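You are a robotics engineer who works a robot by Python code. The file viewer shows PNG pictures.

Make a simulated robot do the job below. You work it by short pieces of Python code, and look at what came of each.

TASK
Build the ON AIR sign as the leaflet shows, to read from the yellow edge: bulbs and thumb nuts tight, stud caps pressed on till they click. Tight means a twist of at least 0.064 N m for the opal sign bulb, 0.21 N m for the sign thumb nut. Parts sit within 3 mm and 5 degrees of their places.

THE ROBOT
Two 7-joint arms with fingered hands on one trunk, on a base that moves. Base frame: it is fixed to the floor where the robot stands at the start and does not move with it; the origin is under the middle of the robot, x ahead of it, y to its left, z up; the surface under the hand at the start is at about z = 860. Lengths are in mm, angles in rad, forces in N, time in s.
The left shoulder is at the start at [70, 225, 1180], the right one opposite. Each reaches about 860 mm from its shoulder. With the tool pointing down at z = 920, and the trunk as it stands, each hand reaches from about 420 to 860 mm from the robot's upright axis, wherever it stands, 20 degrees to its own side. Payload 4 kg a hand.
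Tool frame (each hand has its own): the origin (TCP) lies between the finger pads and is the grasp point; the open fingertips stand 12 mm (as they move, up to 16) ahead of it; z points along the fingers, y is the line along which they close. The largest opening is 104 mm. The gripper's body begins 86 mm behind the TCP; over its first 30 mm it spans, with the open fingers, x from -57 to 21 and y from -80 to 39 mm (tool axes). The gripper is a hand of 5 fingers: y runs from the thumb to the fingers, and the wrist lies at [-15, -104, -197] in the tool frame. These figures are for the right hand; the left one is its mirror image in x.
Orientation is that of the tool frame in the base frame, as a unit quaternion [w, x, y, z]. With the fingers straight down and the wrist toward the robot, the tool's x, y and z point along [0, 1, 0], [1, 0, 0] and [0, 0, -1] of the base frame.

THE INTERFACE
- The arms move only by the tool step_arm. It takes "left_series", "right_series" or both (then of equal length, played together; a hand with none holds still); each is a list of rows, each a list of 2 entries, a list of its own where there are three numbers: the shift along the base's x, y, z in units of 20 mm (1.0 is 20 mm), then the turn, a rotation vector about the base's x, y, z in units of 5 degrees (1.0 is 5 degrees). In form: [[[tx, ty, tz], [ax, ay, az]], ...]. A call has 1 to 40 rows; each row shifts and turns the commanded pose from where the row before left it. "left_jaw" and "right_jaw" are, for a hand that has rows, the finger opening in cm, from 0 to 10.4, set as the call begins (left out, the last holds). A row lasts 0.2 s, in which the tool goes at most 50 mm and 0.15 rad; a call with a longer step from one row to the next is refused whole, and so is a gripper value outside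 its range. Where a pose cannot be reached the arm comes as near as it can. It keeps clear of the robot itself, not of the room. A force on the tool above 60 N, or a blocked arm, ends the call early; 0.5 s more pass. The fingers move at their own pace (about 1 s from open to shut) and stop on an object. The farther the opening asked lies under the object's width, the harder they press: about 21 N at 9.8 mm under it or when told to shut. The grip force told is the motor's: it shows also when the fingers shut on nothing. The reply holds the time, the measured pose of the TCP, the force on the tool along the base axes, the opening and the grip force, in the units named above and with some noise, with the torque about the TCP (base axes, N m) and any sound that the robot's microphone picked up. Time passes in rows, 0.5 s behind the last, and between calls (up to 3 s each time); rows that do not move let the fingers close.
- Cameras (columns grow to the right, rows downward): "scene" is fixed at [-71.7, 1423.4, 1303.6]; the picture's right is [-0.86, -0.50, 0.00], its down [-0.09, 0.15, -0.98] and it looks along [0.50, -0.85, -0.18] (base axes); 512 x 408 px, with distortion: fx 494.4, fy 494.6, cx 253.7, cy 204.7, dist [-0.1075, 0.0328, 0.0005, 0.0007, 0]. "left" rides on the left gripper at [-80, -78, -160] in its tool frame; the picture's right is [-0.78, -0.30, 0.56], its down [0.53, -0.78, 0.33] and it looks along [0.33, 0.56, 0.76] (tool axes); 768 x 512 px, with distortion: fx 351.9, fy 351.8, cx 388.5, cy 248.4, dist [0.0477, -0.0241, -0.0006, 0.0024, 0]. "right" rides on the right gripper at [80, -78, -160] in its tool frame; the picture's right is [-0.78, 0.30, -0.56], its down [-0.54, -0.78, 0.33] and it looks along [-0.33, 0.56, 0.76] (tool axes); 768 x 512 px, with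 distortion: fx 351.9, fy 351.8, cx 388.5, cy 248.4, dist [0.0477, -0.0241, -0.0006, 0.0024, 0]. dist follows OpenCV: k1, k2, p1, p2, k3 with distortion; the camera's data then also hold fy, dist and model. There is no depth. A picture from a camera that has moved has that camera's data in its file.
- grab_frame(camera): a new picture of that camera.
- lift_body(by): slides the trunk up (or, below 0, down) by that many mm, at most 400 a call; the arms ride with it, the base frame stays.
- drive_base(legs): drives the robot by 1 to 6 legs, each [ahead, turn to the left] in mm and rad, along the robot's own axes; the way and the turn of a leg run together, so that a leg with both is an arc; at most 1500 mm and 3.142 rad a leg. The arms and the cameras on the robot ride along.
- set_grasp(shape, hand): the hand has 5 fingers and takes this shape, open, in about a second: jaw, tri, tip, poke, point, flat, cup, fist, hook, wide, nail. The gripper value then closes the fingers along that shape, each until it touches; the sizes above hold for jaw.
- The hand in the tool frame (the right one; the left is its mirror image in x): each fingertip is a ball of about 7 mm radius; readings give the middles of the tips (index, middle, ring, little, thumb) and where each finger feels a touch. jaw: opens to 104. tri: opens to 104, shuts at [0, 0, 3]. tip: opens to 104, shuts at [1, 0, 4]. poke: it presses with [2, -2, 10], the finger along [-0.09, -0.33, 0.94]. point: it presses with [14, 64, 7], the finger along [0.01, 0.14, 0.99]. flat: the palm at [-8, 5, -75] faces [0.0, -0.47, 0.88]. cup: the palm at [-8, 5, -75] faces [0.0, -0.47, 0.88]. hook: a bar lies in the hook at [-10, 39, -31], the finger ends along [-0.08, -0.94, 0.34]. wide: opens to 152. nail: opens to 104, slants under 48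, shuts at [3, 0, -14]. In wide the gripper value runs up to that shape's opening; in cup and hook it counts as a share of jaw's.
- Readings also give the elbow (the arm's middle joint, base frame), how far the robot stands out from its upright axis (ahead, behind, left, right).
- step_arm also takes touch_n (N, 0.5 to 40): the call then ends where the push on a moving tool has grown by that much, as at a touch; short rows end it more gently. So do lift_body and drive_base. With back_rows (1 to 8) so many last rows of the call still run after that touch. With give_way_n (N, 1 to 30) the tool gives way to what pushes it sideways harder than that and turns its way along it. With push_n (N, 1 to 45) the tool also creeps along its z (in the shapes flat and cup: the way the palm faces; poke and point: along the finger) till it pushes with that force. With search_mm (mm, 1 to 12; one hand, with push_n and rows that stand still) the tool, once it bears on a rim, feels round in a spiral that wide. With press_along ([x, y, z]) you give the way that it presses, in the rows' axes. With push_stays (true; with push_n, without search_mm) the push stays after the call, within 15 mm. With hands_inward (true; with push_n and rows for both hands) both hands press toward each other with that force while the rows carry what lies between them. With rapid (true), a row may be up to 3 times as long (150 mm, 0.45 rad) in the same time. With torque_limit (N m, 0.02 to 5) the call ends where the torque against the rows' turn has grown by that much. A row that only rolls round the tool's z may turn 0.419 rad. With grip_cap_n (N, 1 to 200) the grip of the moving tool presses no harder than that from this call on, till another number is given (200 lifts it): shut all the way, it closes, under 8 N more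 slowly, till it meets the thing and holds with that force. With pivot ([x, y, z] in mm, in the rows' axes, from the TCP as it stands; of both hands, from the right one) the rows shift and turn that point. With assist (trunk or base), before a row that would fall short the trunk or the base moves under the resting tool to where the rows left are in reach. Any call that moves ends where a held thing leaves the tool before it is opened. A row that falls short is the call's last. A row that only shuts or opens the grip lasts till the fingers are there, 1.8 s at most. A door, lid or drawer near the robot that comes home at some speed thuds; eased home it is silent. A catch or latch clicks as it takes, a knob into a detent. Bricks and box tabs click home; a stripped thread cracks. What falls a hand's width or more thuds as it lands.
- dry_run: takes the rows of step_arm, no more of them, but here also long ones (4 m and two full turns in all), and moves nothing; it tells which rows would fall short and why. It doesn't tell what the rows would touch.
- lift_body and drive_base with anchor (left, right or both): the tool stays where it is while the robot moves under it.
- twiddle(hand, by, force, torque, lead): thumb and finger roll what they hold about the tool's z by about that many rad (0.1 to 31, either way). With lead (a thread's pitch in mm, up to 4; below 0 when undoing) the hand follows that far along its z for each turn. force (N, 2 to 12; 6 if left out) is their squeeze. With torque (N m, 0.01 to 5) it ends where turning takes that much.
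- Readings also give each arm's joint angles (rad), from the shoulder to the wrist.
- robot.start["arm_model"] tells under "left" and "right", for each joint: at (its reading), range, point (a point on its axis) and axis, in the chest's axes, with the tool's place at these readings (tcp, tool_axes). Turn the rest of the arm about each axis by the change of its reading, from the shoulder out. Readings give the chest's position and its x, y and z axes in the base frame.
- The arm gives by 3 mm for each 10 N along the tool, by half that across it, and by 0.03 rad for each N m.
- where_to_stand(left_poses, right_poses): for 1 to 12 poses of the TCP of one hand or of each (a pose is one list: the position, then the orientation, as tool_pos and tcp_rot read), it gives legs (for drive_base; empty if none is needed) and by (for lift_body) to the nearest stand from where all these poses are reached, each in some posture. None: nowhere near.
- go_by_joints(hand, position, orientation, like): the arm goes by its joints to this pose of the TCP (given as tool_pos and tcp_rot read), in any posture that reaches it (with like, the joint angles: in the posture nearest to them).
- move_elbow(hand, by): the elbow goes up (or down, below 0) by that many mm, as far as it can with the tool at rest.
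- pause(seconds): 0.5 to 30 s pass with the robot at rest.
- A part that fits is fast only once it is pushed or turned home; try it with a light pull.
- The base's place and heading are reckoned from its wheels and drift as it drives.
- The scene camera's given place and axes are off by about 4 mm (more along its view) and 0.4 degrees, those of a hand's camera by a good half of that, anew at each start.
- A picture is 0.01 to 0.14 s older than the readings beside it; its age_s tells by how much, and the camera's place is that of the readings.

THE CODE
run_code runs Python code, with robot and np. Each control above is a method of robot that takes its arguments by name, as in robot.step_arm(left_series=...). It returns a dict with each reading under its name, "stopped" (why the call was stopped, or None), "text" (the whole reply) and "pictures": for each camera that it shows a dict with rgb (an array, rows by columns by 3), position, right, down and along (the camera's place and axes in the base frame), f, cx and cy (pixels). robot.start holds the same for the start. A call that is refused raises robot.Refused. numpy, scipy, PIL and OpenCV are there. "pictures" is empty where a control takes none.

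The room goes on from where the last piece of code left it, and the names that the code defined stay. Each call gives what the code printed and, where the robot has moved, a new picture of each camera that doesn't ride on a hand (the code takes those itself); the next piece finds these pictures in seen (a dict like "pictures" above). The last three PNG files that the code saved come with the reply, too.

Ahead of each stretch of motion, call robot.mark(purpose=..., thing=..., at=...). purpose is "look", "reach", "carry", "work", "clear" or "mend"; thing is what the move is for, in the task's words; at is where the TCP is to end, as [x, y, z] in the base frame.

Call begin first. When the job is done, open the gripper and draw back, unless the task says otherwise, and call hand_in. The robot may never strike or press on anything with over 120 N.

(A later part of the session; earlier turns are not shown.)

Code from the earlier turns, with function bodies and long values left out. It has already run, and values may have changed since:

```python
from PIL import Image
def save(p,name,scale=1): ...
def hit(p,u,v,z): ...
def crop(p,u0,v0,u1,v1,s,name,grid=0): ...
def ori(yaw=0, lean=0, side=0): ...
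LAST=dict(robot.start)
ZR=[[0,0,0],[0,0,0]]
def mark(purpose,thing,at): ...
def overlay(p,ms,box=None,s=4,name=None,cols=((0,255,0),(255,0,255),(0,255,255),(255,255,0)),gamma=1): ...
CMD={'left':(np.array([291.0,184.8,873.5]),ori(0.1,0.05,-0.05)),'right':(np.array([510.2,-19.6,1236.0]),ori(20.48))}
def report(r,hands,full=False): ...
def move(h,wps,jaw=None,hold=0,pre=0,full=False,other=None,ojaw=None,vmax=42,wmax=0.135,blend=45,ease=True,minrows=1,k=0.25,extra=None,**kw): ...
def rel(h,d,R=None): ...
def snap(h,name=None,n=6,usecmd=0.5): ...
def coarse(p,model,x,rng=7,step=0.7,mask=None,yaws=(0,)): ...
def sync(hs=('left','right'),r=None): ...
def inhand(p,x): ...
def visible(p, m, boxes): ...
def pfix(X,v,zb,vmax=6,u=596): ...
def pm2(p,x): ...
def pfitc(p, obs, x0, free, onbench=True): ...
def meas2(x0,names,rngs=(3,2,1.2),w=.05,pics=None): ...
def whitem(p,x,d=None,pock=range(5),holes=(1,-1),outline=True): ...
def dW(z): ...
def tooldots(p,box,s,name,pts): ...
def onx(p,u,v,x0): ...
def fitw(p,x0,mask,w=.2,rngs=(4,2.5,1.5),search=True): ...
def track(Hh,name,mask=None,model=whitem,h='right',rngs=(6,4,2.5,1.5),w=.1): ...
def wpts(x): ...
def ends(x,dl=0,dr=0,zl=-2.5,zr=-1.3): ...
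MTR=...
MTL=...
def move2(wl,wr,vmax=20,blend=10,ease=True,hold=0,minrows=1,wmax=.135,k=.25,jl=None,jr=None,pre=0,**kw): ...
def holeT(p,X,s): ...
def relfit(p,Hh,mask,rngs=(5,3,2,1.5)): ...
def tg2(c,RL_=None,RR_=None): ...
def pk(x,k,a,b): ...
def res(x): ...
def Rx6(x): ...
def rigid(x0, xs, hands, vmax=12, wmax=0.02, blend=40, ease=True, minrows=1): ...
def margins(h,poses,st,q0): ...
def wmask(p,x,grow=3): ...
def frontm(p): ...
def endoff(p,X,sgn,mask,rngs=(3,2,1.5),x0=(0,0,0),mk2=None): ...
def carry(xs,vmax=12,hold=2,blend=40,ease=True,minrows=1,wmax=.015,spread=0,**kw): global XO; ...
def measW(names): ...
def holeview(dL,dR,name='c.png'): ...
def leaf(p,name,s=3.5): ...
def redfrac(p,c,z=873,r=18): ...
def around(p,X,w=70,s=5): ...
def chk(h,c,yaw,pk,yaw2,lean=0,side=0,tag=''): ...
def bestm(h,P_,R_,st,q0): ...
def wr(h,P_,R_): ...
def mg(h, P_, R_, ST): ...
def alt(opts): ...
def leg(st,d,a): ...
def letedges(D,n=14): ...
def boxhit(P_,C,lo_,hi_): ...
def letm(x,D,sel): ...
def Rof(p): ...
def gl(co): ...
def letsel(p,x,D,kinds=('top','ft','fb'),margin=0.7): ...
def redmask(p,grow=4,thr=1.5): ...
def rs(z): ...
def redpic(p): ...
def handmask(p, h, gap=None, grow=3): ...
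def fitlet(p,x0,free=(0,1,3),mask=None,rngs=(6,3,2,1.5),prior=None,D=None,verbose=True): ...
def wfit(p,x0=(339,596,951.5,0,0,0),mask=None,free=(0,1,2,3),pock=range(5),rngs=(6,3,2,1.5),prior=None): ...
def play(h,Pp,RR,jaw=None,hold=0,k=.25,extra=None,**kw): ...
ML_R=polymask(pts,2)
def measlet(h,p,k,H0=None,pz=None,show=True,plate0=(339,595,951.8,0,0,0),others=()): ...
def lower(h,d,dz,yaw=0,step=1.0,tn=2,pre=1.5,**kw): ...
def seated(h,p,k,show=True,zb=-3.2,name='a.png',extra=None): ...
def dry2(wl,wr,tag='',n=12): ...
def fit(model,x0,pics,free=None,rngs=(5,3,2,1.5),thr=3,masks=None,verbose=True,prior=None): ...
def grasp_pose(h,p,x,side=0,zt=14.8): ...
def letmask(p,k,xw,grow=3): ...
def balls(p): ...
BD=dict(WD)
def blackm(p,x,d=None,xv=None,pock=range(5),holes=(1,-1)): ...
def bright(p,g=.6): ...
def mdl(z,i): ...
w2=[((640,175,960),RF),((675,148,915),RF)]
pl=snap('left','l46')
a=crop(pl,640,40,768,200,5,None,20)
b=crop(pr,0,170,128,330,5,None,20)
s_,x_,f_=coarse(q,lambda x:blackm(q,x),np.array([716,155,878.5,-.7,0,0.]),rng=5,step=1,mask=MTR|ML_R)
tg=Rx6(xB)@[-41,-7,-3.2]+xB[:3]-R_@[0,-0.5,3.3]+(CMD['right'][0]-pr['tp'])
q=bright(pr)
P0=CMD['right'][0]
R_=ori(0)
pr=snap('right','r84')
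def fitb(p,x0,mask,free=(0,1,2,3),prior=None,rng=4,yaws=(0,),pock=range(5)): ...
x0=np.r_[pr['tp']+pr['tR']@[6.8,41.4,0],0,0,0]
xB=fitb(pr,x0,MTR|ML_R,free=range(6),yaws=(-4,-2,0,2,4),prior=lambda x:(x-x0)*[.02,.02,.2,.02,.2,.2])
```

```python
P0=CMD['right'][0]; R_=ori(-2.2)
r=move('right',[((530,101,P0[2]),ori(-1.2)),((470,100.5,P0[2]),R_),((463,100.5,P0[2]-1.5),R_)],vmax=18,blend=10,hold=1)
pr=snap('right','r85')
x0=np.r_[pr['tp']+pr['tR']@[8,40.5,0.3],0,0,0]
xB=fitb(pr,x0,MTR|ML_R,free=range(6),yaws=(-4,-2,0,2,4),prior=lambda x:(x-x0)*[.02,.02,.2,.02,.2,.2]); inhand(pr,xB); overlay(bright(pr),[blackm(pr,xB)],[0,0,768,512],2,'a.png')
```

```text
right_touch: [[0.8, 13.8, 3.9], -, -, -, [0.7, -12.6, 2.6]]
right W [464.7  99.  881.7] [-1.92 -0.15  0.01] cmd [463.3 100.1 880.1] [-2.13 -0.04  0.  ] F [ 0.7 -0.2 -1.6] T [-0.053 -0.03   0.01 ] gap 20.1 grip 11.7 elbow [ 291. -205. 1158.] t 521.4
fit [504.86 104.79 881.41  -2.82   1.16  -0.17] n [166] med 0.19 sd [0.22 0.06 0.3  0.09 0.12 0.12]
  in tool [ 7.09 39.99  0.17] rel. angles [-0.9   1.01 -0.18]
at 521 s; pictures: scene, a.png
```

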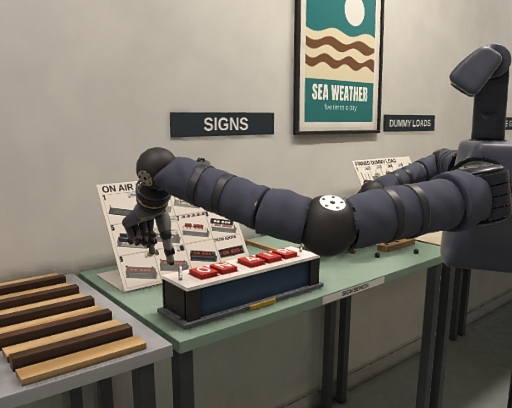

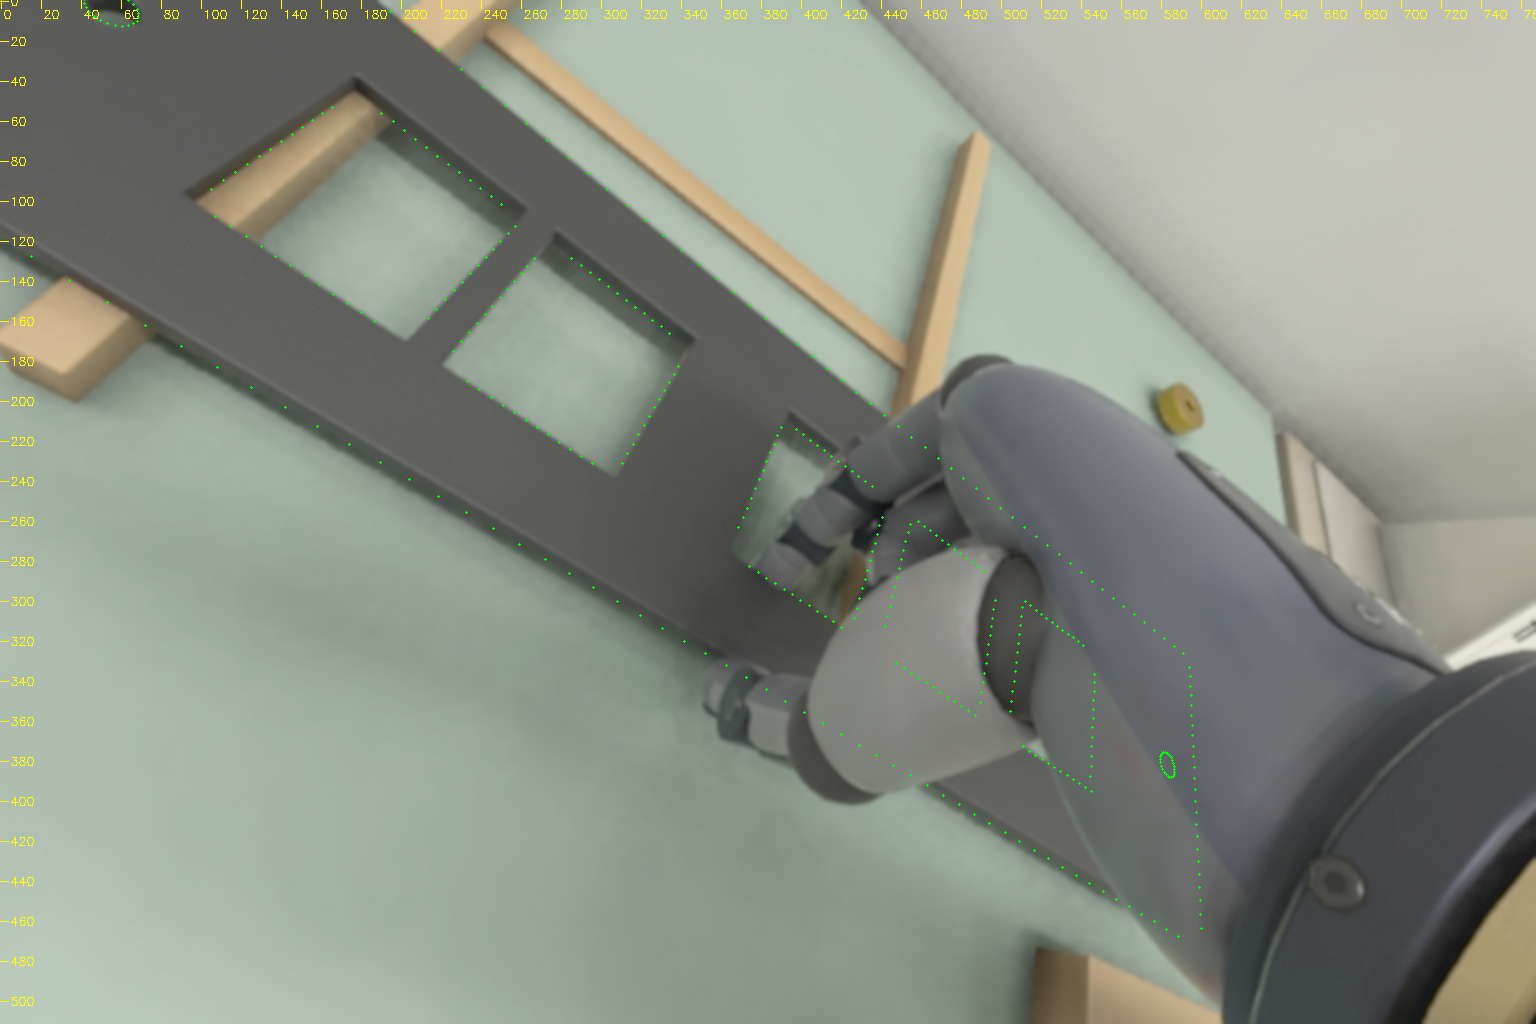

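```python
P0=CMD['right'][0]
r=move('right',[(P0+[-2,-7,-1.2],ori(0.6))],vmax=5,wmax=.02,hold=1)
pr=snap('right','r86')
x0=np.r_[pr['tp']+pr['tR']@[7.1,40.5,0.2],0,0,0]
xB=fitb(pr,x0,MTR|ML_R,free=range(6),yaws=(-4,-2,0,2),prior=lambda x:(x-x0)*[.02,.02,.2,.02,.2,.2]); inhand(pr,xB)
def endsB(x,dl=0,dr=0,zl=1.5,zr=1.5):
    R=Rx6(x); c=np.array(x[:3]); RL=ori(x[3]-0.7,1,-20); RR_=ori(x[3]+1.4,1,14)
    L_=c+R@[0,BD['hl']+7+dl,-BD['t']+zl]-RL@[0,-.7,3.6]; R_=c+R@[0,-BD['hl']-7-dr,-BD['t']+zr]-RR_@[0,-.7,3.6]; return (L_,RL),(R_,RR_)
xB_=np.r_[xB[:2],878.7,xB[3],0,0]; eL,eR=endsB(xB_,6,6); print(np.round(eL[0],1),np.round(eR[0],1))
PR=CMD['right'][0]; PL=CMD['left'][0]
wR=[((PR[0],PR[1],915),None),((PR[0]+8,PR[1]-25,935),None),(eR[0]+[0,8,55],eR[1]),(eR[0]+[0,0,30],eR[1])]
wL=[((400,560,1030),ori(-1,1,-16)),((480,370,1005),eL[1]),(eL[0]+[0,0,65],eL[1]),(eL[0]+[0,0,30],eL[1])]
dry2(wL+[eL],wR+[eR])
```

```text
right_touch: [[1.0, 13.0, 3.7], -, -, -, [2.0, -12.9, 2.7]]
right W [462.5  94.1 879.2] [0.4  0.02 0.15] cmd [461.4  93.2 879.2] [0.55 0.01 0.04] F [1.1 0.4 0.2] T [-0.037 -0.014  0.   ] gap 20.1 grip 11.8 elbow [ 280. -214. 1160.] t 522.7
fit [502.58 101.38 879.5   -0.66   0.69   0.02] n [167] med 0.18 sd [0.2  0.07 0.28 0.09 0.11 0.12]
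  in tool [ 7.   40.14 -0.24] rel. angles [-1.06  0.71 -0.14]
[505.7 317.4 877.9] [ 500.8 -114.3  878. ]
 38 every row is in reach
at 523 s; pictures: scene
```

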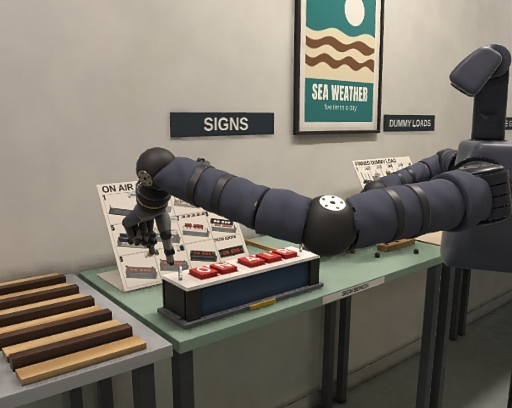

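```python
mark('reach','black face',eR[0])
r=move2(wL,wR,vmax=40,blend=20,hold=2,jl=52,jr=52,pre=1,grip_cap_n=200)
pr=snap('right','r87'); pl=snap('left','l47'); print(pr['tips'],pl['tips'])
XR=fitb(pr,xB_,MTR,yaws=(-1,0,1)); XL=fitb(pl,xB_,MTL,yaws=(-1,0,1))
overlay(bright(pr),[blackm(pr,XR)],[0,60,520,460],3,'a.png'); overlay(bright(pl),[blackm(pl,XL)],[248,60,768,460],3,'b.png')
```

```text
left W [503.9 315.9 910. ] [ -1.39   1.06 -19.79] cmd [505.5 317.1 908.4] [ -1.37   1.01 -19.95] F [-0.   0.3  0. ] T [-0.004  0.009  0.01 ] gap 50.9 grip 0.1 elbow [ 137.  569. 1071.] t 528.3
right W [ 502.7 -114.2  907.3] [ 0.87  0.94 13.86] cmd [ 501.  -114.2  908. ] [ 0.78  0.99 13.96] F [0.8 0.8 0.3] T [-0.012 -0.026 -0.01 ] gap 51.2 grip 0.1 elbow [ 113. -290. 1166.] t 528.3
[[0.2, 32.5, 3.8], [-8.3, -2.7, -47.1], [-24.8, -7.4, -55.1], [-36.0, -7.9, -62.5], [-0.1, -34.0, 3.2]] [[0.1, 32.8, 3.9], [9.6, -3.3, -47.2], [25.1, -7.1, -54.8], [35.6, -7.6, -60.8], [-0.1, -33.8, 3.3]]
fit [503.4  100.59 878.43  -0.55   0.     0.  ] n [208] med 0.26 sd [0.09 0.07 0.11 0.04]
fit [501.    99.12 879.12  -0.64   0.     0.  ] n [216] med 0.19 sd [0.09 0.06 0.13 0.04]
at 528 s; pictures: scene, a.png, b.png
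```

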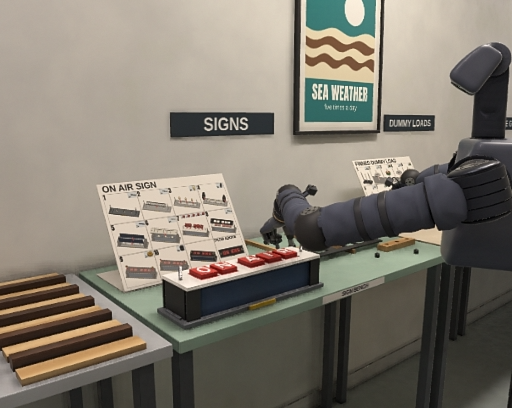

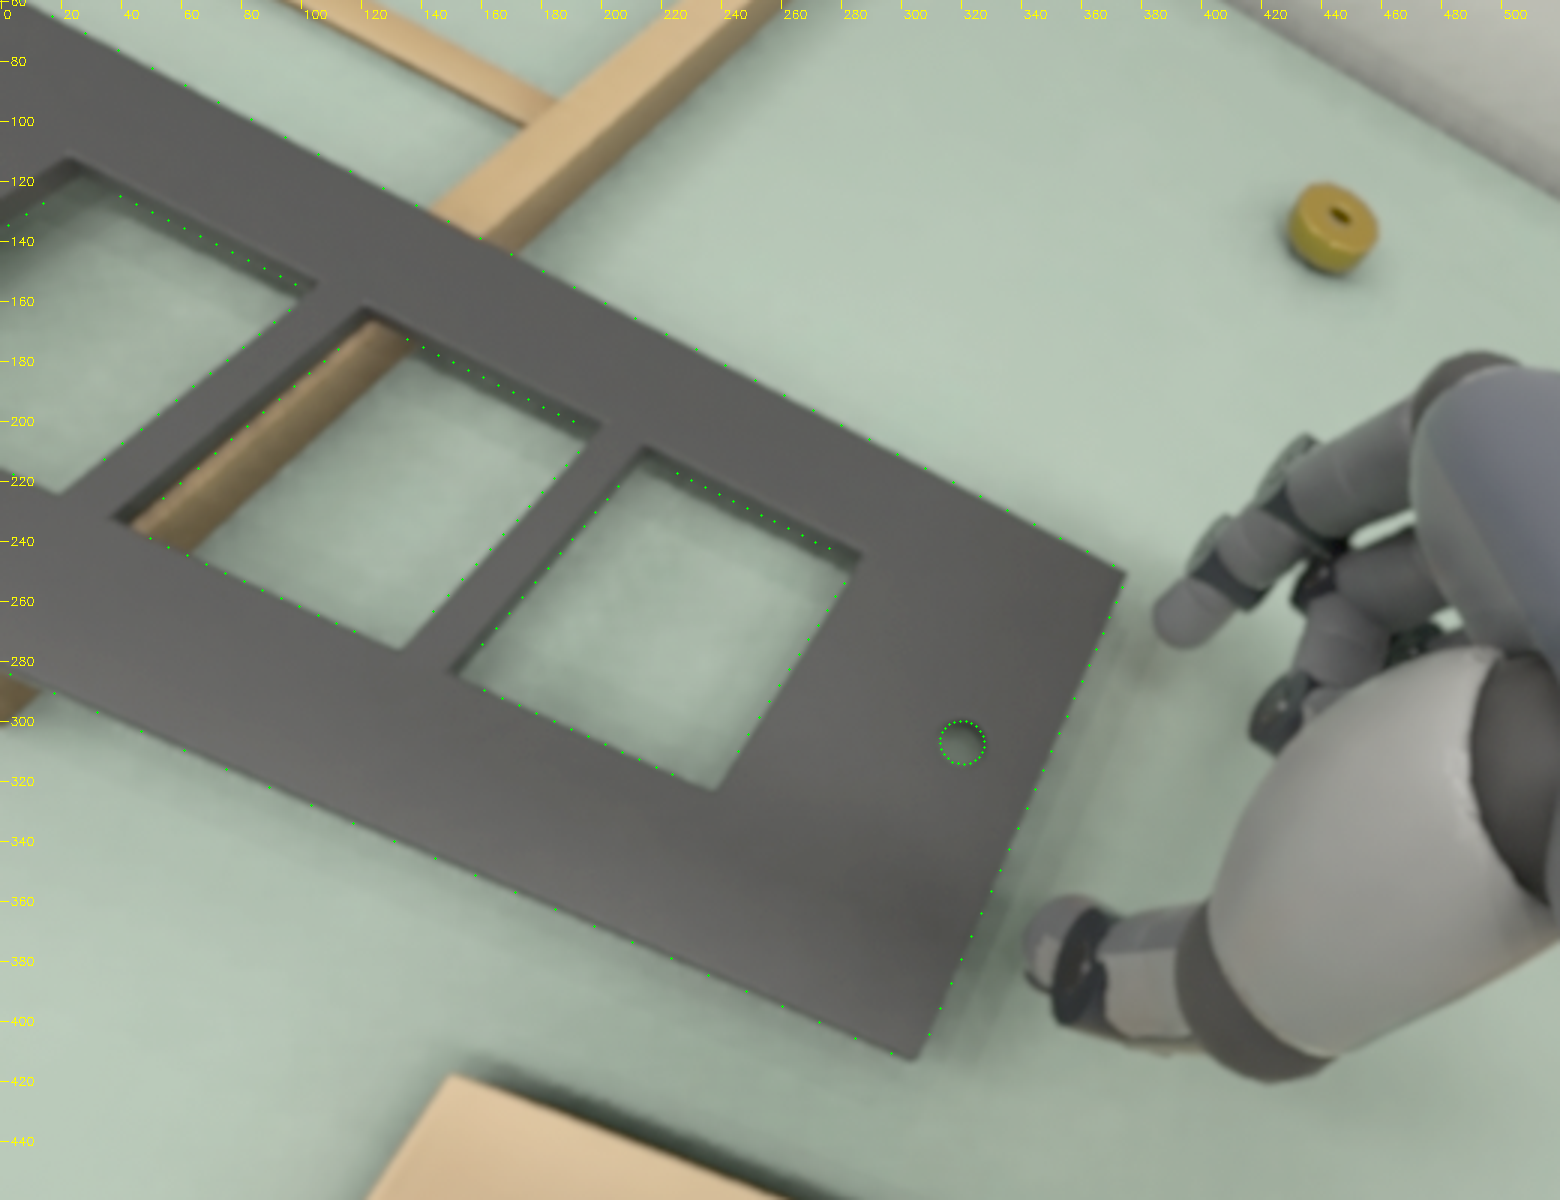

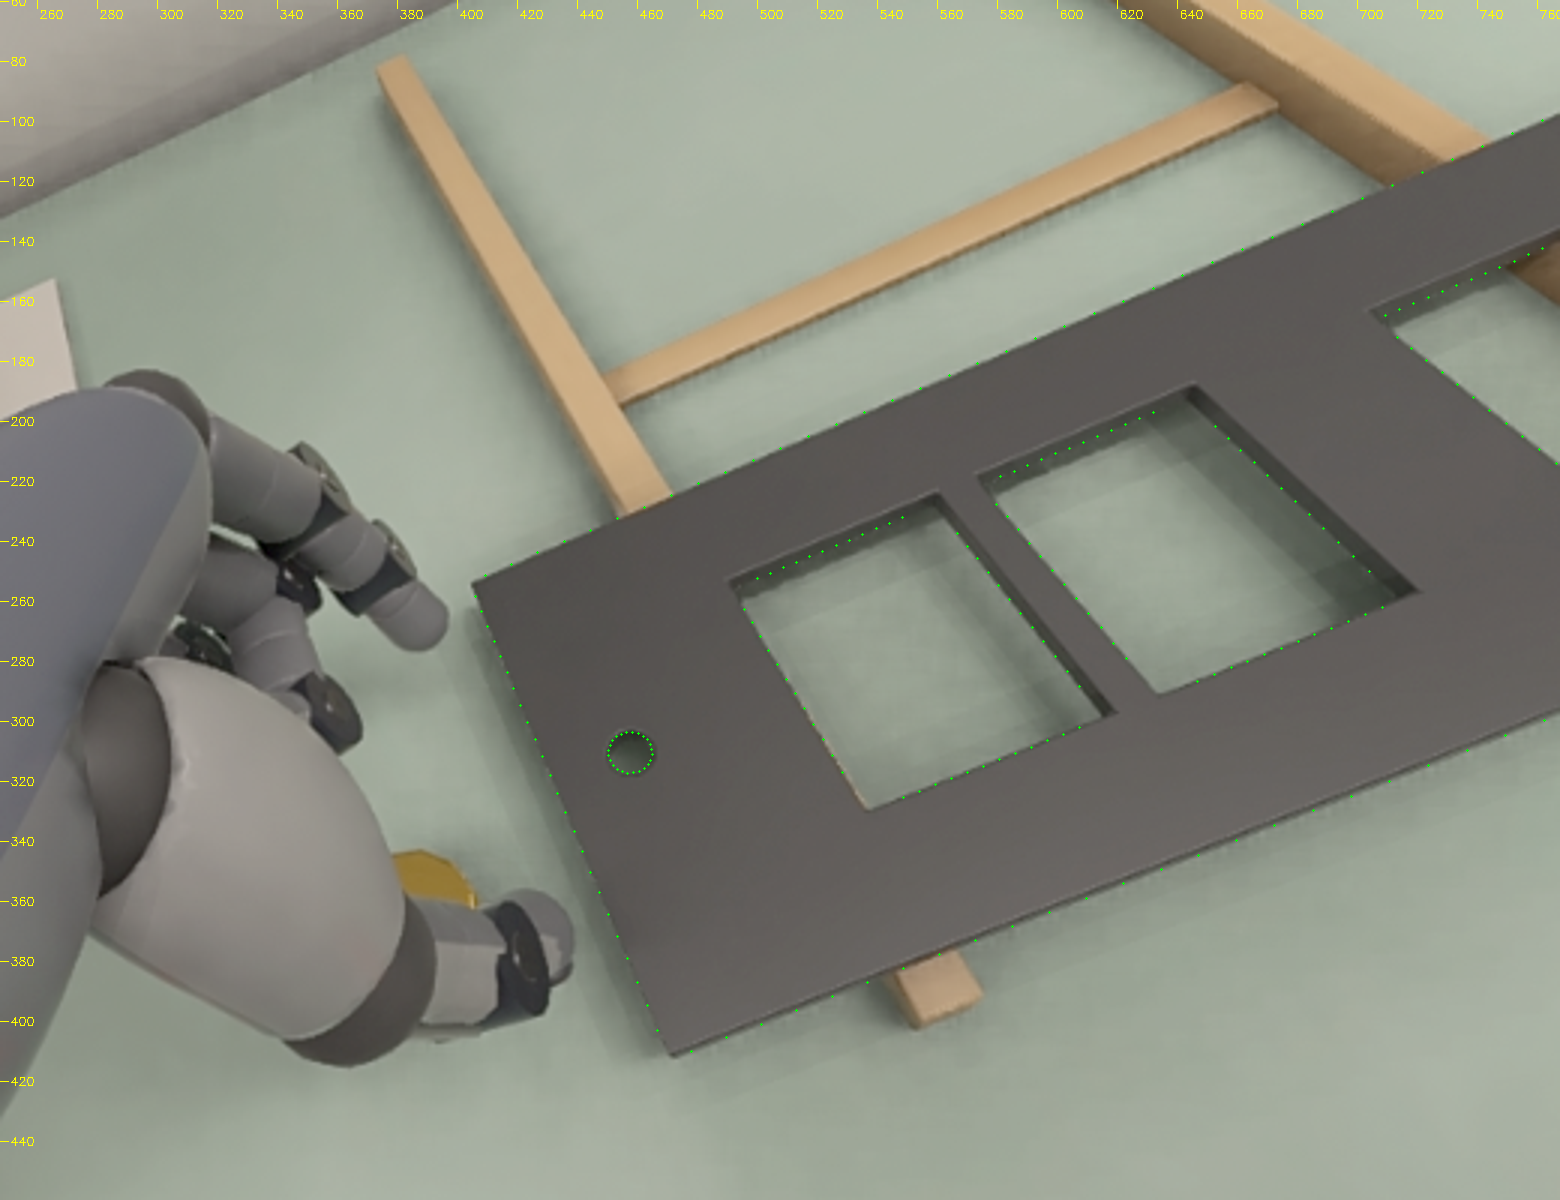

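```python
eL=endsB(XL,3.5,3.5)[0]; eR=endsB(XR,3.5,3.5)[1]
gL=(eL[0]+CMD['left'][0]-pl['tp'],eL[1]); gR=(eR[0]+CMD['right'][0]-pr['tp'],eR[1]); print(np.round(gL[0],1),np.round(gR[0],1))
r=move2([(gL[0]+[0,0.5,14],gL[1]),gL],[(gR[0]+[0,-0.5,14],gR[1]),gR],vmax=12,blend=6,hold=2)
def measB(names,x0,free=(0,1,2,3),show=True,rng=3,extra=None):
    pr=snap('right',names[0]); pl=snap('left',names[1]); x0=np.array(x0,float); pri=lambda x:(x-x0)*[.02,.02,.05,.05,.3,.3]
    XR=fitb(pr,x0,MTR if extra is None else MTR|extra(pr),free=free,prior=pri,rng=rng); XL=fitb(pl,x0,MTL if extra is None else MTL|extra(pl),free=free,prior=pri,rng=rng)
    for nm,p,X,s in(('left',pl,XL,1),('right',pr,XR,-1)):
        print(nm,'balls (v, off the end, over the lower edge)',[np.round((Rx6(X).T@(b-X[:3]))*[1,s,1]-[0,BD['hl'],-BD['t']],1).tolist() for b in balls(p)])
    if show:
        overlay(bright(pr),[blackm(pr,XR)],[180,200,480,460],5,'a.png'); overlay(bright(pl),[blackm(pl,XL)],[297,200,597,460],5,'b.png')
    return pr,pl,XR,XL
pr,pl,XR,XL=measB(('r88','l48'),(XR+XL)/2)
```

```text
[505.6 313.8 876.7] [ 500.3 -112.6  878.4]
left W [505.3 313.3 879.9] [ -1.38   1.04 -19.85] cmd [505.5 313.8 877.3] [ -1.35   1.01 -19.96] F [ 0.   0.  -0.1] T [-0.013  0.006  0.01 ] gap 50.9 grip 0.1 elbow [ 135.  559. 1063.] t 529.9
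right W [ 501.2 -112.6  879.3] [ 0.92  0.93 13.8 ] cmd [ 500.4 -112.7  878.6] [ 0.87  0.98 13.95] F [-0.1 -0.1  0.7] T [0.009 0.004 0.   ] gap 51.2 grip 0.1 elbow [ 122. -286. 1163.] t 529.9
fit [503.37 101.19 879.78  -0.53   0.     0.  ] n [196] med 0.29 sd [0.1  0.08 0.12 0.04]
fit [502.31  99.9  879.65  -0.6    0.     0.  ] n [189] med 0.22 sd [0.12 0.08 0.15 0.04]
left balls (v, off the end, over the lower edge) [[33.6, 10.1, 2.8], [-33.0, 10.6, 2.3]]
right balls (v, off the end, over the lower edge) [[32.3, 10.2, 2.0], [-34.2, 12.1, 1.5]]
at 530 s; pictures: scene, a.png, b.png
```

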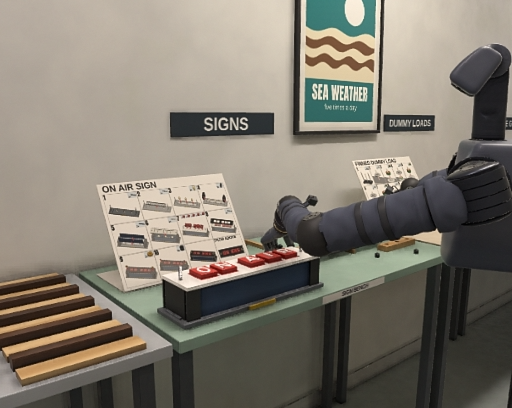

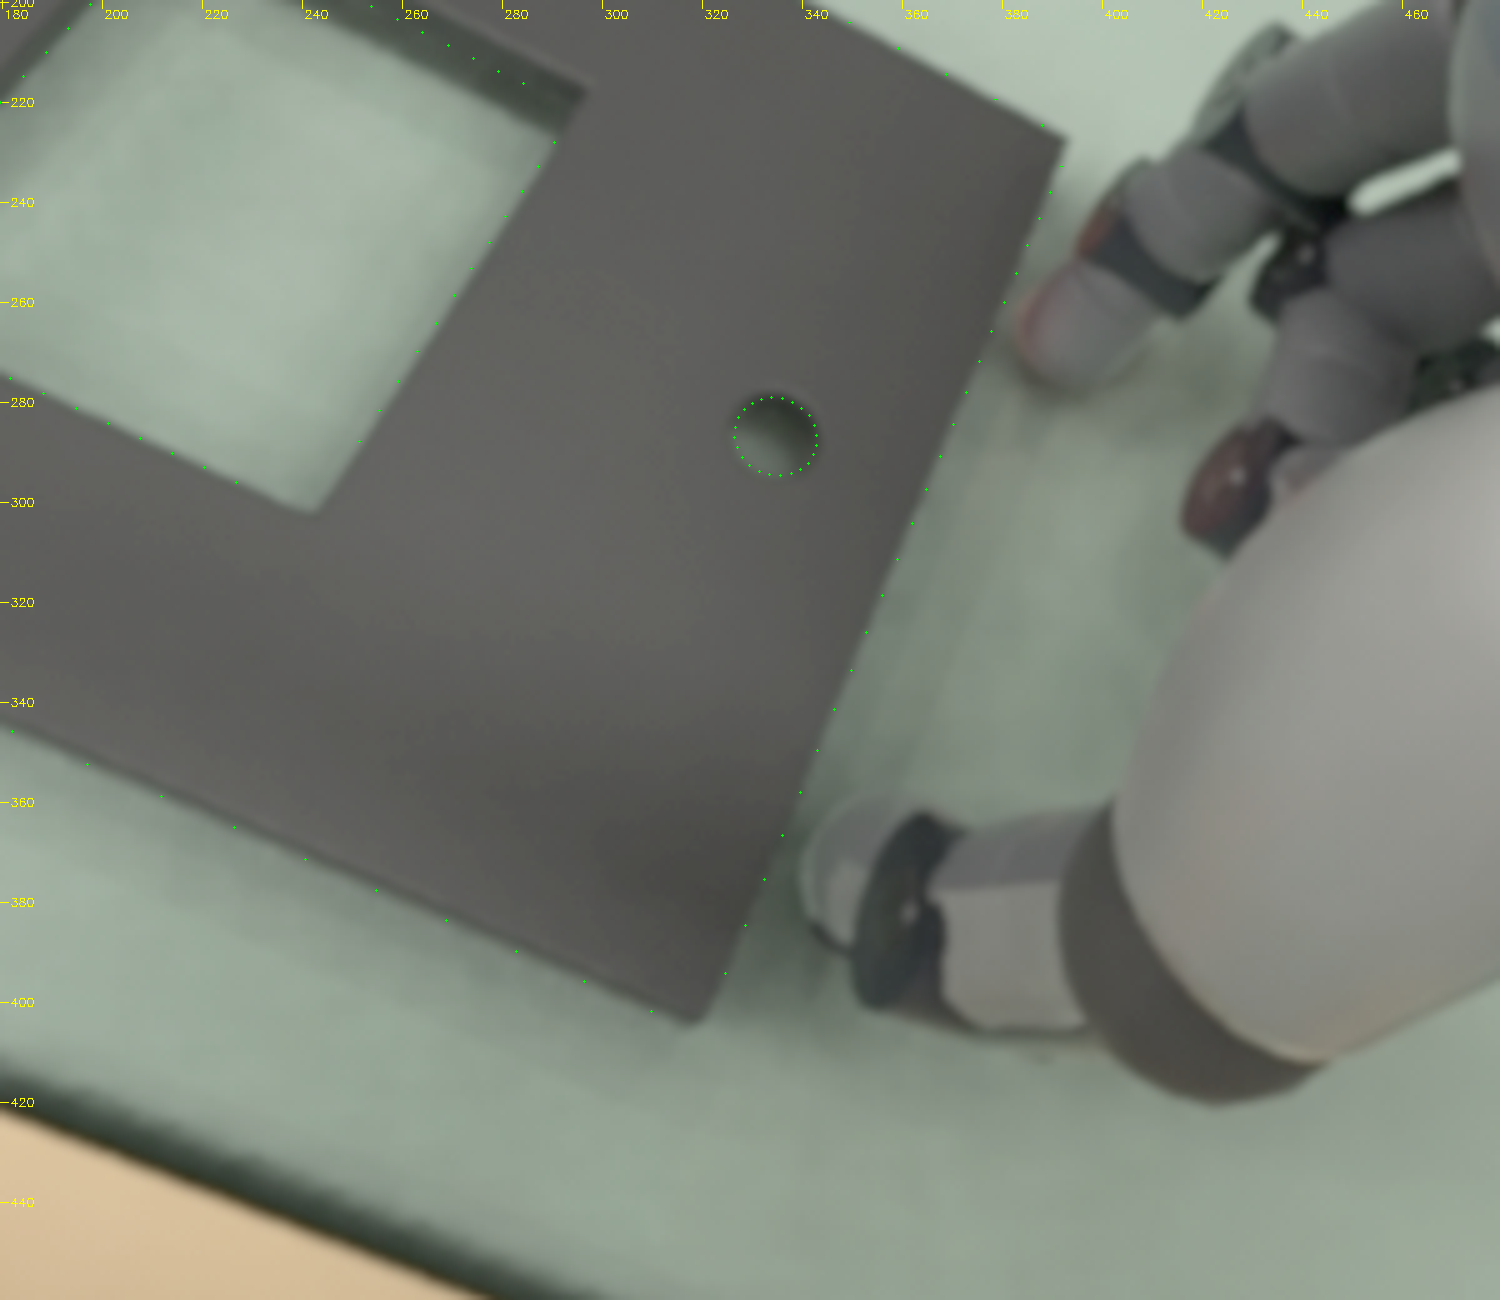

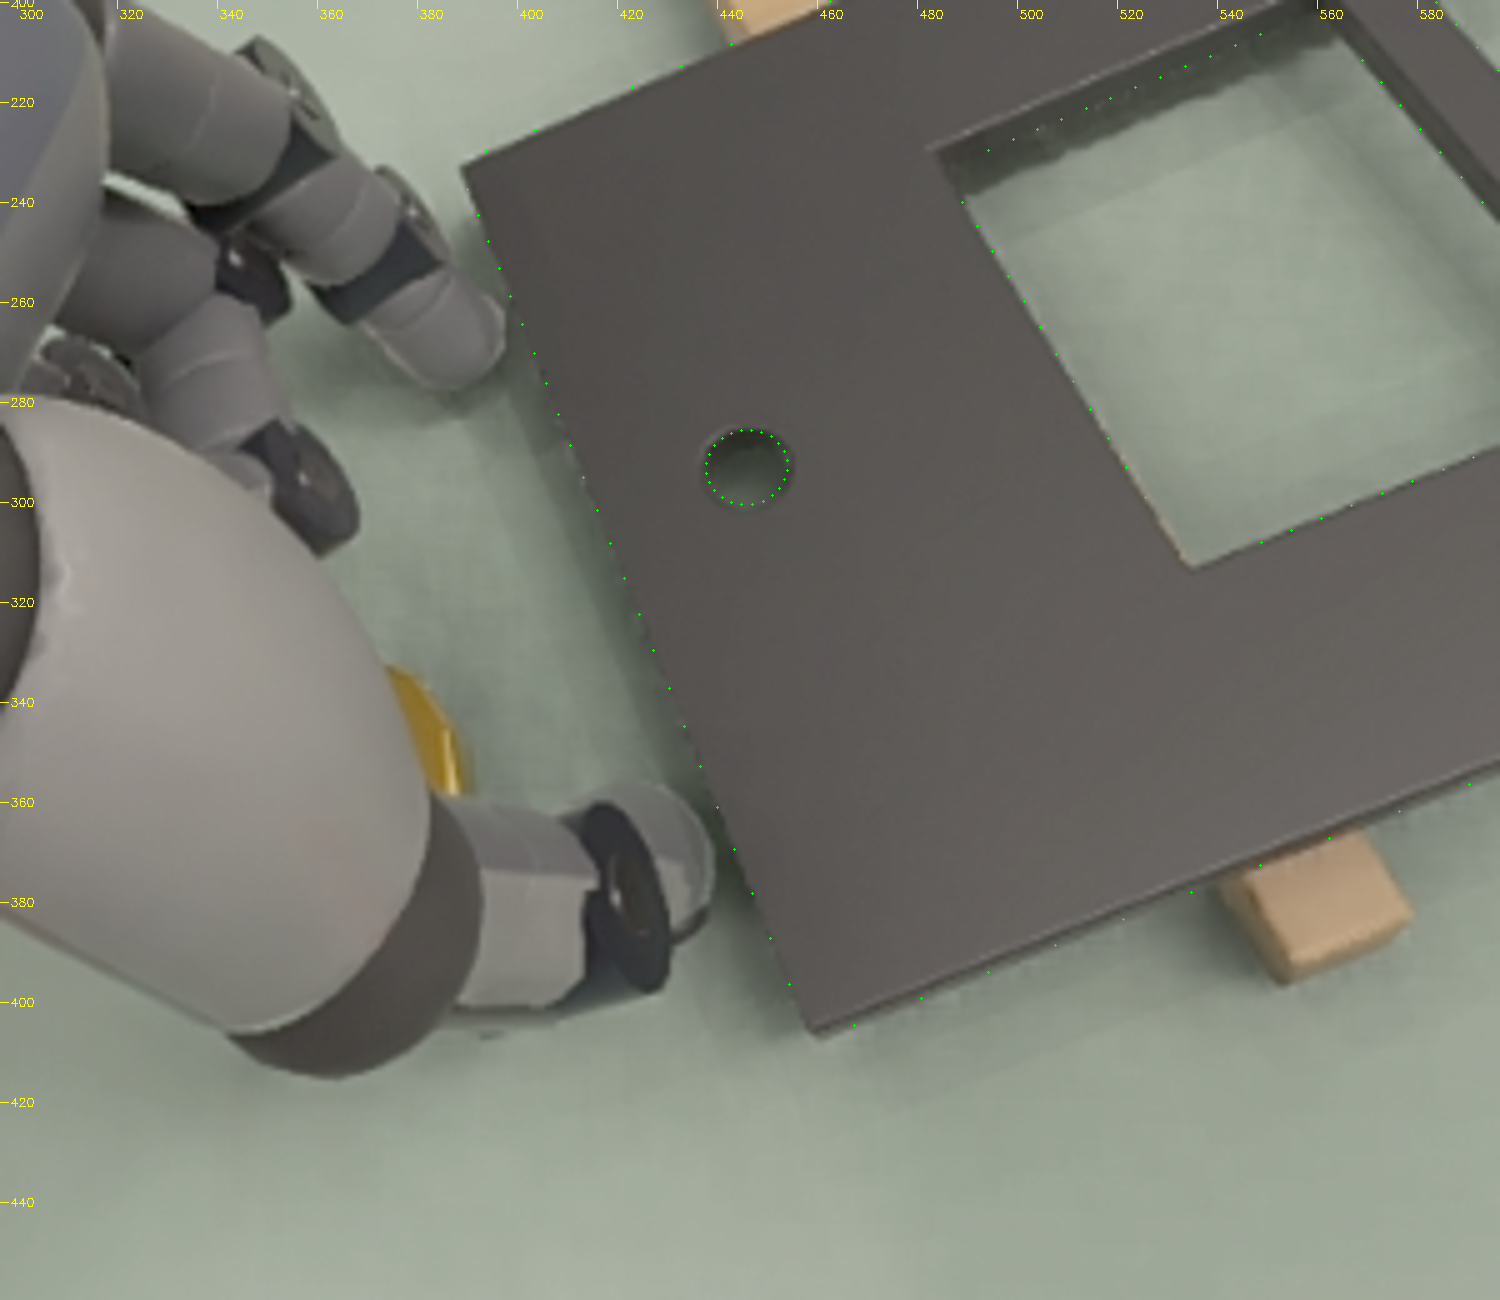

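```python
mark('work','black face',CMD['right'][0]+[0,6,-1])
row=[[0,0,-0.8/20],[0,0,0]]
r=robot.step_arm(left_series=[row]+[ZR]*8,right_series=[row]+[ZR]*8,push_n=16,hands_inward=True)
LAST.update(r); sync(r=r); report(r,['left','right']); print(r['left_fingertips'],r['right_fingertips'])
pr,pl,XR,XL=measB(('r89','l49'),(XR+XL)/2,free=range(6))
```

```text
left_touch: [[-3.9, 32.8, 5.1], -, -, -, [-3.3, -33.9, 4.9]]
   right_touch: [[2.8, 32.4, 5.2], -, -, -, [3.8, -33.7, 3.9]]
left W [505.9 306.4 879.1] [ -0.35   0.84 -19.34] cmd [506.3 307.2 878.1] [ -0.35   0.84 -19.34] F [-0.6 19.1  2.6] T [ 0.046 -0.036  0.1  ] gap 52.4 grip 0.1 elbow [ 139.  556. 1059.] t 532.0
right W [ 500.6 -105.7  877.4] [-0.16  0.72 13.23] cmd [ 500.2 -106.1  877.3] [-0.16  0.72 13.23] F [ -0.8 -18.8   1. ] T [-0.033  0.03  -0.2  ] gap 52.3 grip 0.0 elbow [ 124. -289. 1164.] t 532.0
[[0.1, 32.8, 3.9], [9.6, -3.3, -47.2], [25.1, -7.1, -54.8], [35.6, -7.6, -60.8], [2.4, -33.9, 3.3]] [[0.2, 32.5, 3.8], [-8.3, -2.7, -47.1], [-24.8, -7.4, -55.1], [-36.0, -7.9, -62.5], [-1.3, -34.5, 2.9]]
fit [503.77 100.41 879.49  -0.59   0.31   0.33] n [185] med 0.17 sd [0.12 0.07 0.15 0.06 0.14 0.11]
fit [502.4   99.1  880.43  -0.71   0.63  -0.12] n [181] med 0.13 sd [0.1  0.07 0.15 0.05 0.14 0.09]
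left balls (v, off the end, over the lower edge) [[33.8, 4.7, 1.9], [-32.9, 6.3, 0.0]]
right balls (v, off the end, over the lower edge) [[31.6, 3.1, 1.7], [-35.4, 5.1, 1.1]]
at 532 s; pictures: scene, a.png, b.png
```

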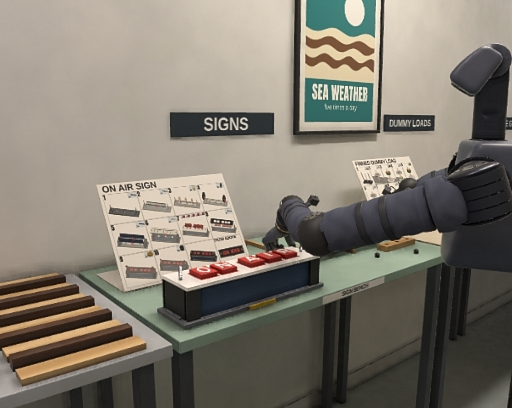

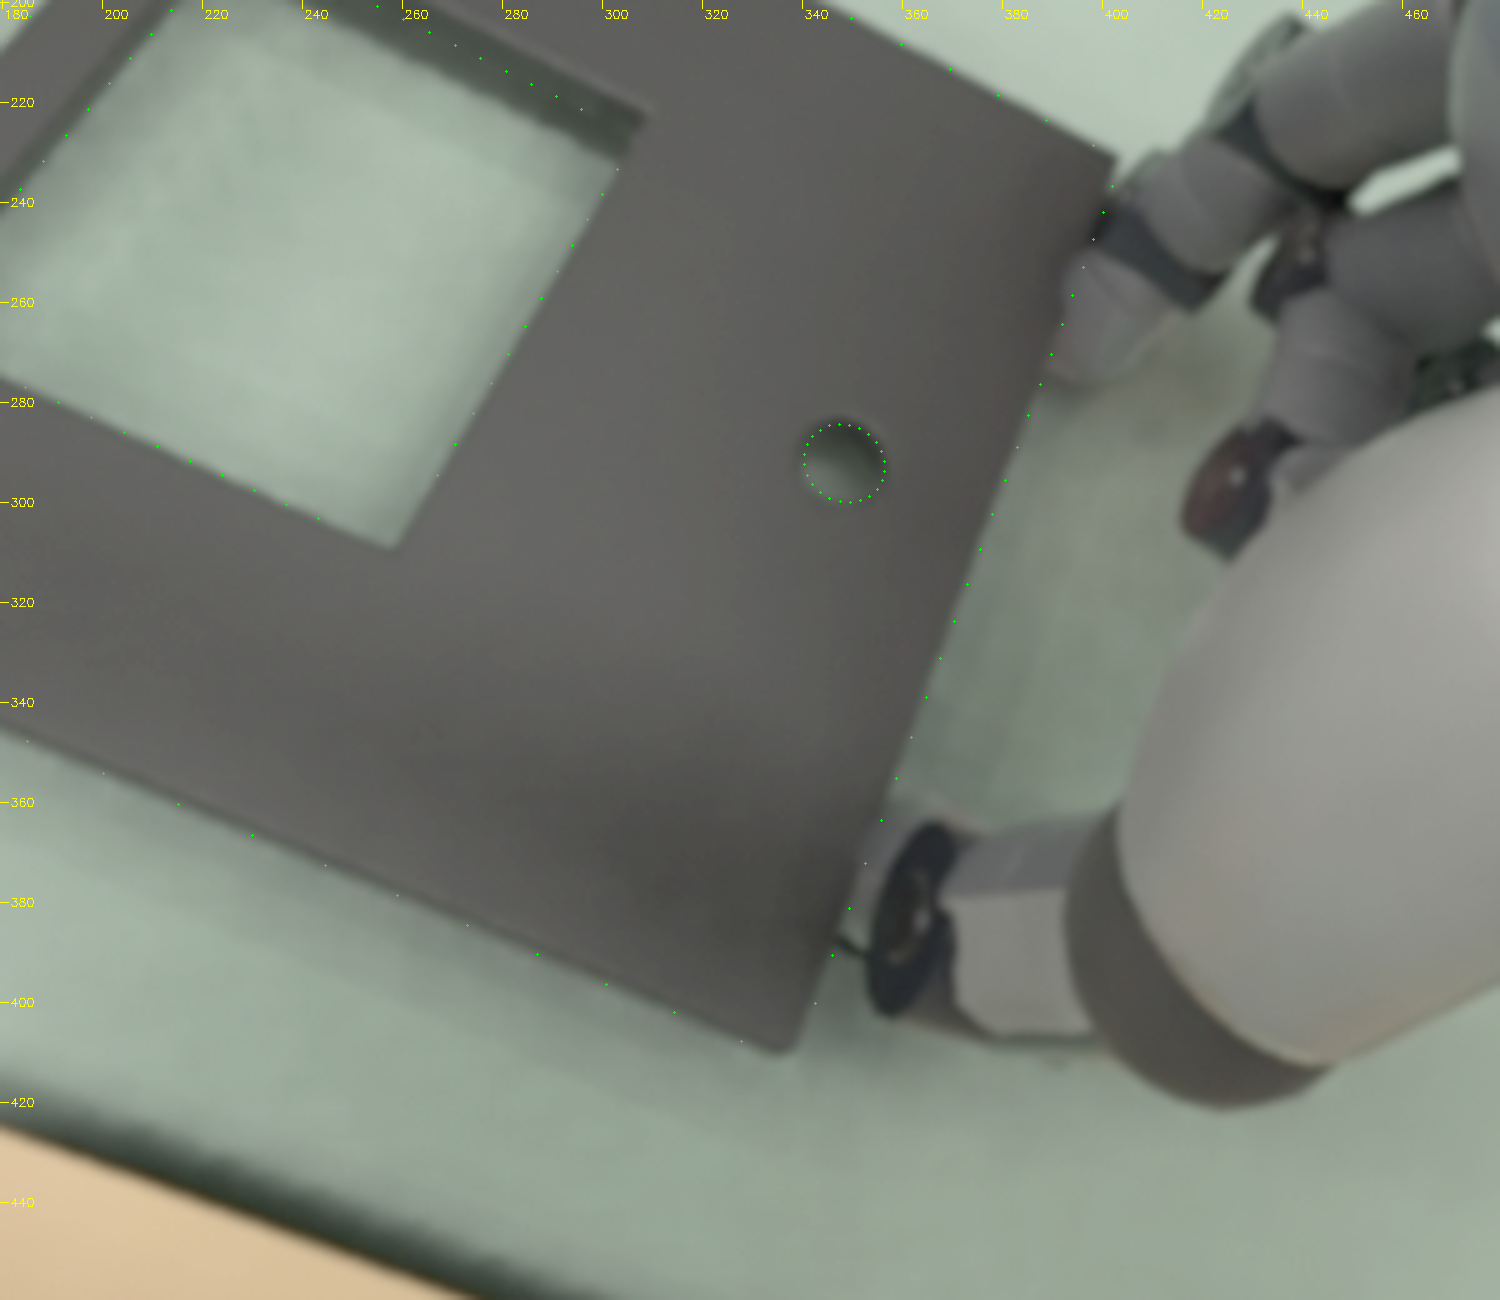

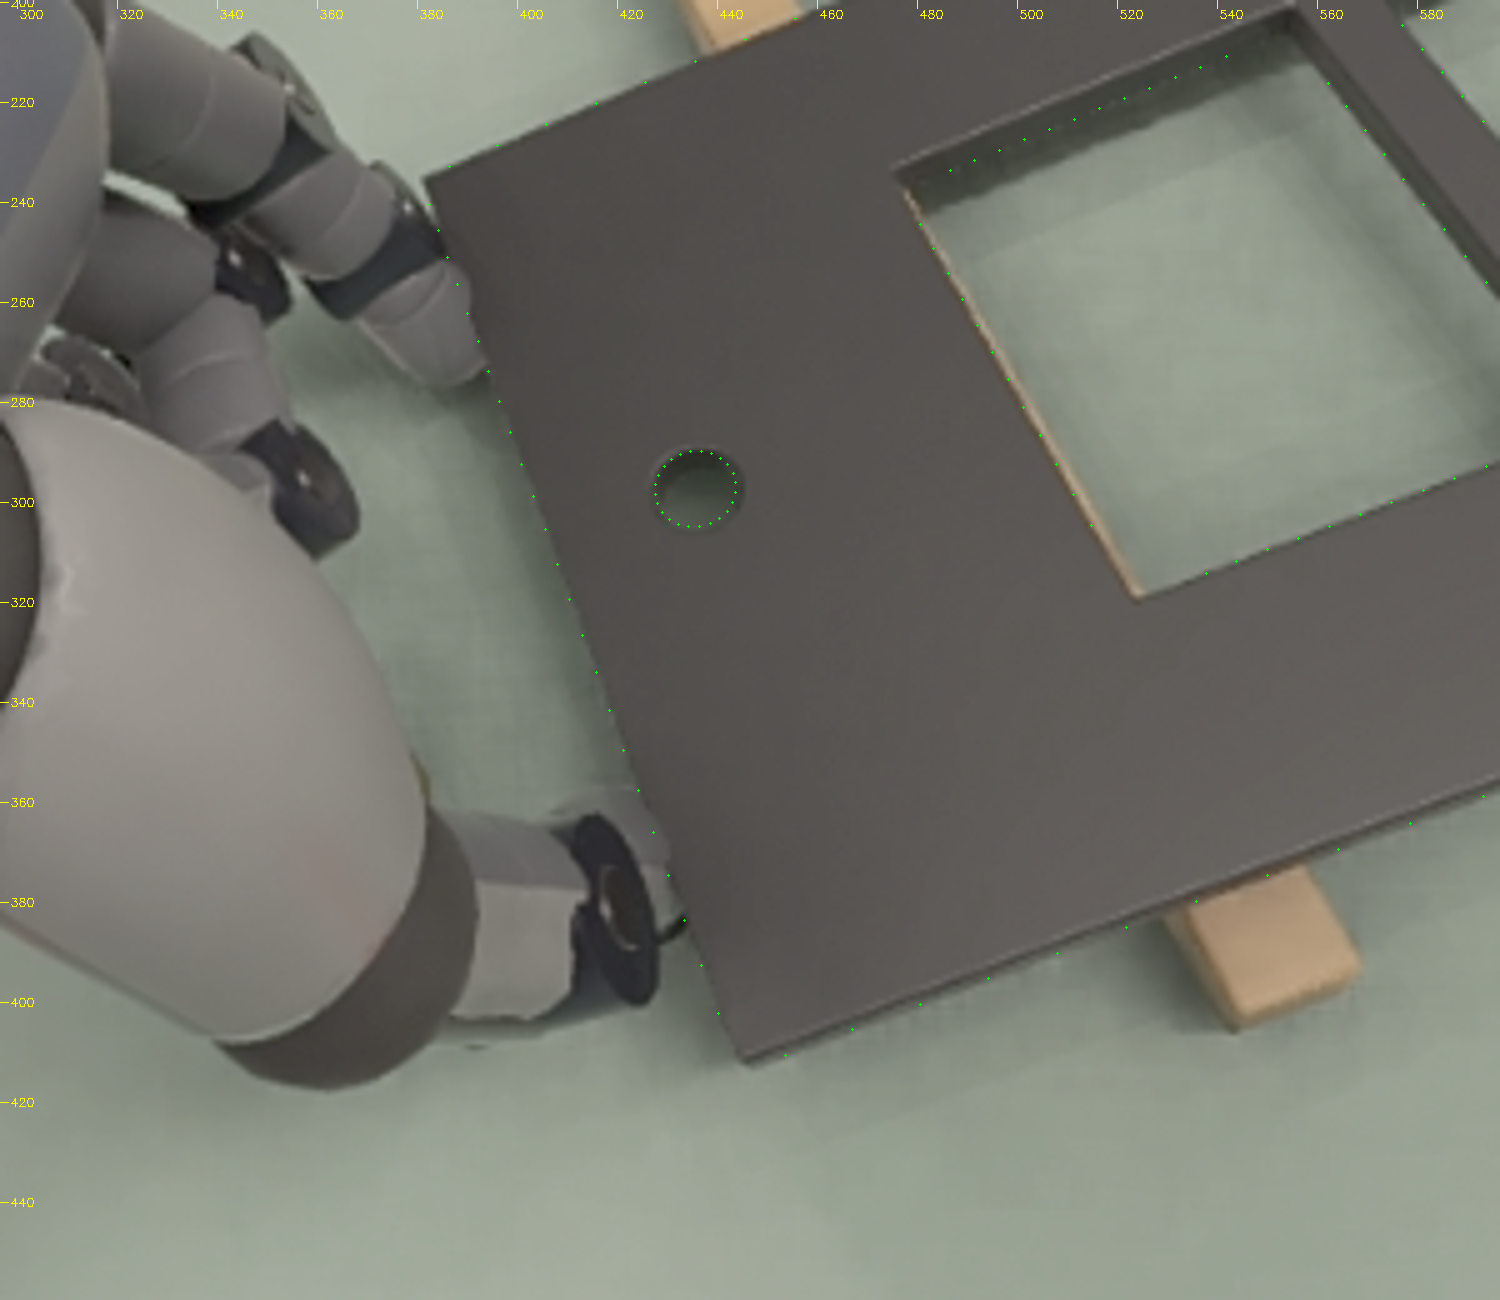

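```python
XO=np.array([503.,99.8,879.3,-0.65,0,0])
mark('carry','black face',(339,390,992))
r=carry([XO+[0,0,25,0,0,0]],vmax=8)
print(r['left_fingertips'],r['right_fingertips'])
pr,pl,XR,XL=measB(('r90','l50'),XO,free=range(6),show=False)
a=crop(bright(pr),180,200,480,460,2.5,None); b=crop(bright(pl),297,200,597,460,2.5,None); Image.fromarray(np.hstack([b,a])).save('a.png')
```

```text
left_touch: [[-3.7, 33.8, 5.5], -, -, -, [-4.4, -33.0, 4.5]]
   right_touch: [[3.1, 32.3, 5.7], -, -, -, [5.0, -33.5, 4.0]]
left W [505.6 308.1 900.9] [ -0.59   0.9  -19.06] cmd [506.3 307.2 903.1] [ -0.35   0.84 -19.34] F [ 0.1 19.5 -0.7] T [ 0.068  0.047 -0.1  ] gap 52.0 grip 0.1 elbow [ 146.  567. 1088.] t 534.1
right W [ 501.5 -106.8  902.2] [ 0.11  0.82 13.3 ] cmd [ 500.2 -106.1  902.3] [-0.16  0.72 13.23] F [  1.  -21.4  -0.6] T [-0.081 -0.041 -0.14 ] gap 51.2 grip 0.1 elbow [ 117. -289. 1168.] t 534.1
mean [-0.  20.2 -1.2] [  0.2 -20.2  -1.1]
[[0.1, 32.8, 3.9], [9.6, -3.3, -47.2], [25.1, -7.1, -54.8], [35.6, -7.6, -60.8], [0.9, -34.4, 2.9]] [[0.1, 33.1, 4.9], [-8.3, -2.7, -47.1], [-24.8, -7.4, -55.1], [-36.0, -7.9, -62.5], [-0.3, -34.2, 2.4]]
fit [504.04 100.2  902.63  -0.53   0.76   0.04] n [210] med 0.24 sd [0.12 0.11 0.21 0.06 0.16 0.11]
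fit [502.03 100.17 901.83  -0.6    1.09  -0.27] n [196] med 0.11 sd [0.11 0.06 0.16 0.06 0.13 0.09]
left balls (v, off the end, over the lower edge) [[34.3, 5.1, 3.1], [-32.9, 5.8, 1.5]]
right balls (v, off the end, over the lower edge) [[32.6, 3.7, 1.5], [-34.7, 5.2, 2.0]]
at 534 s; pictures: scene, a.png
```

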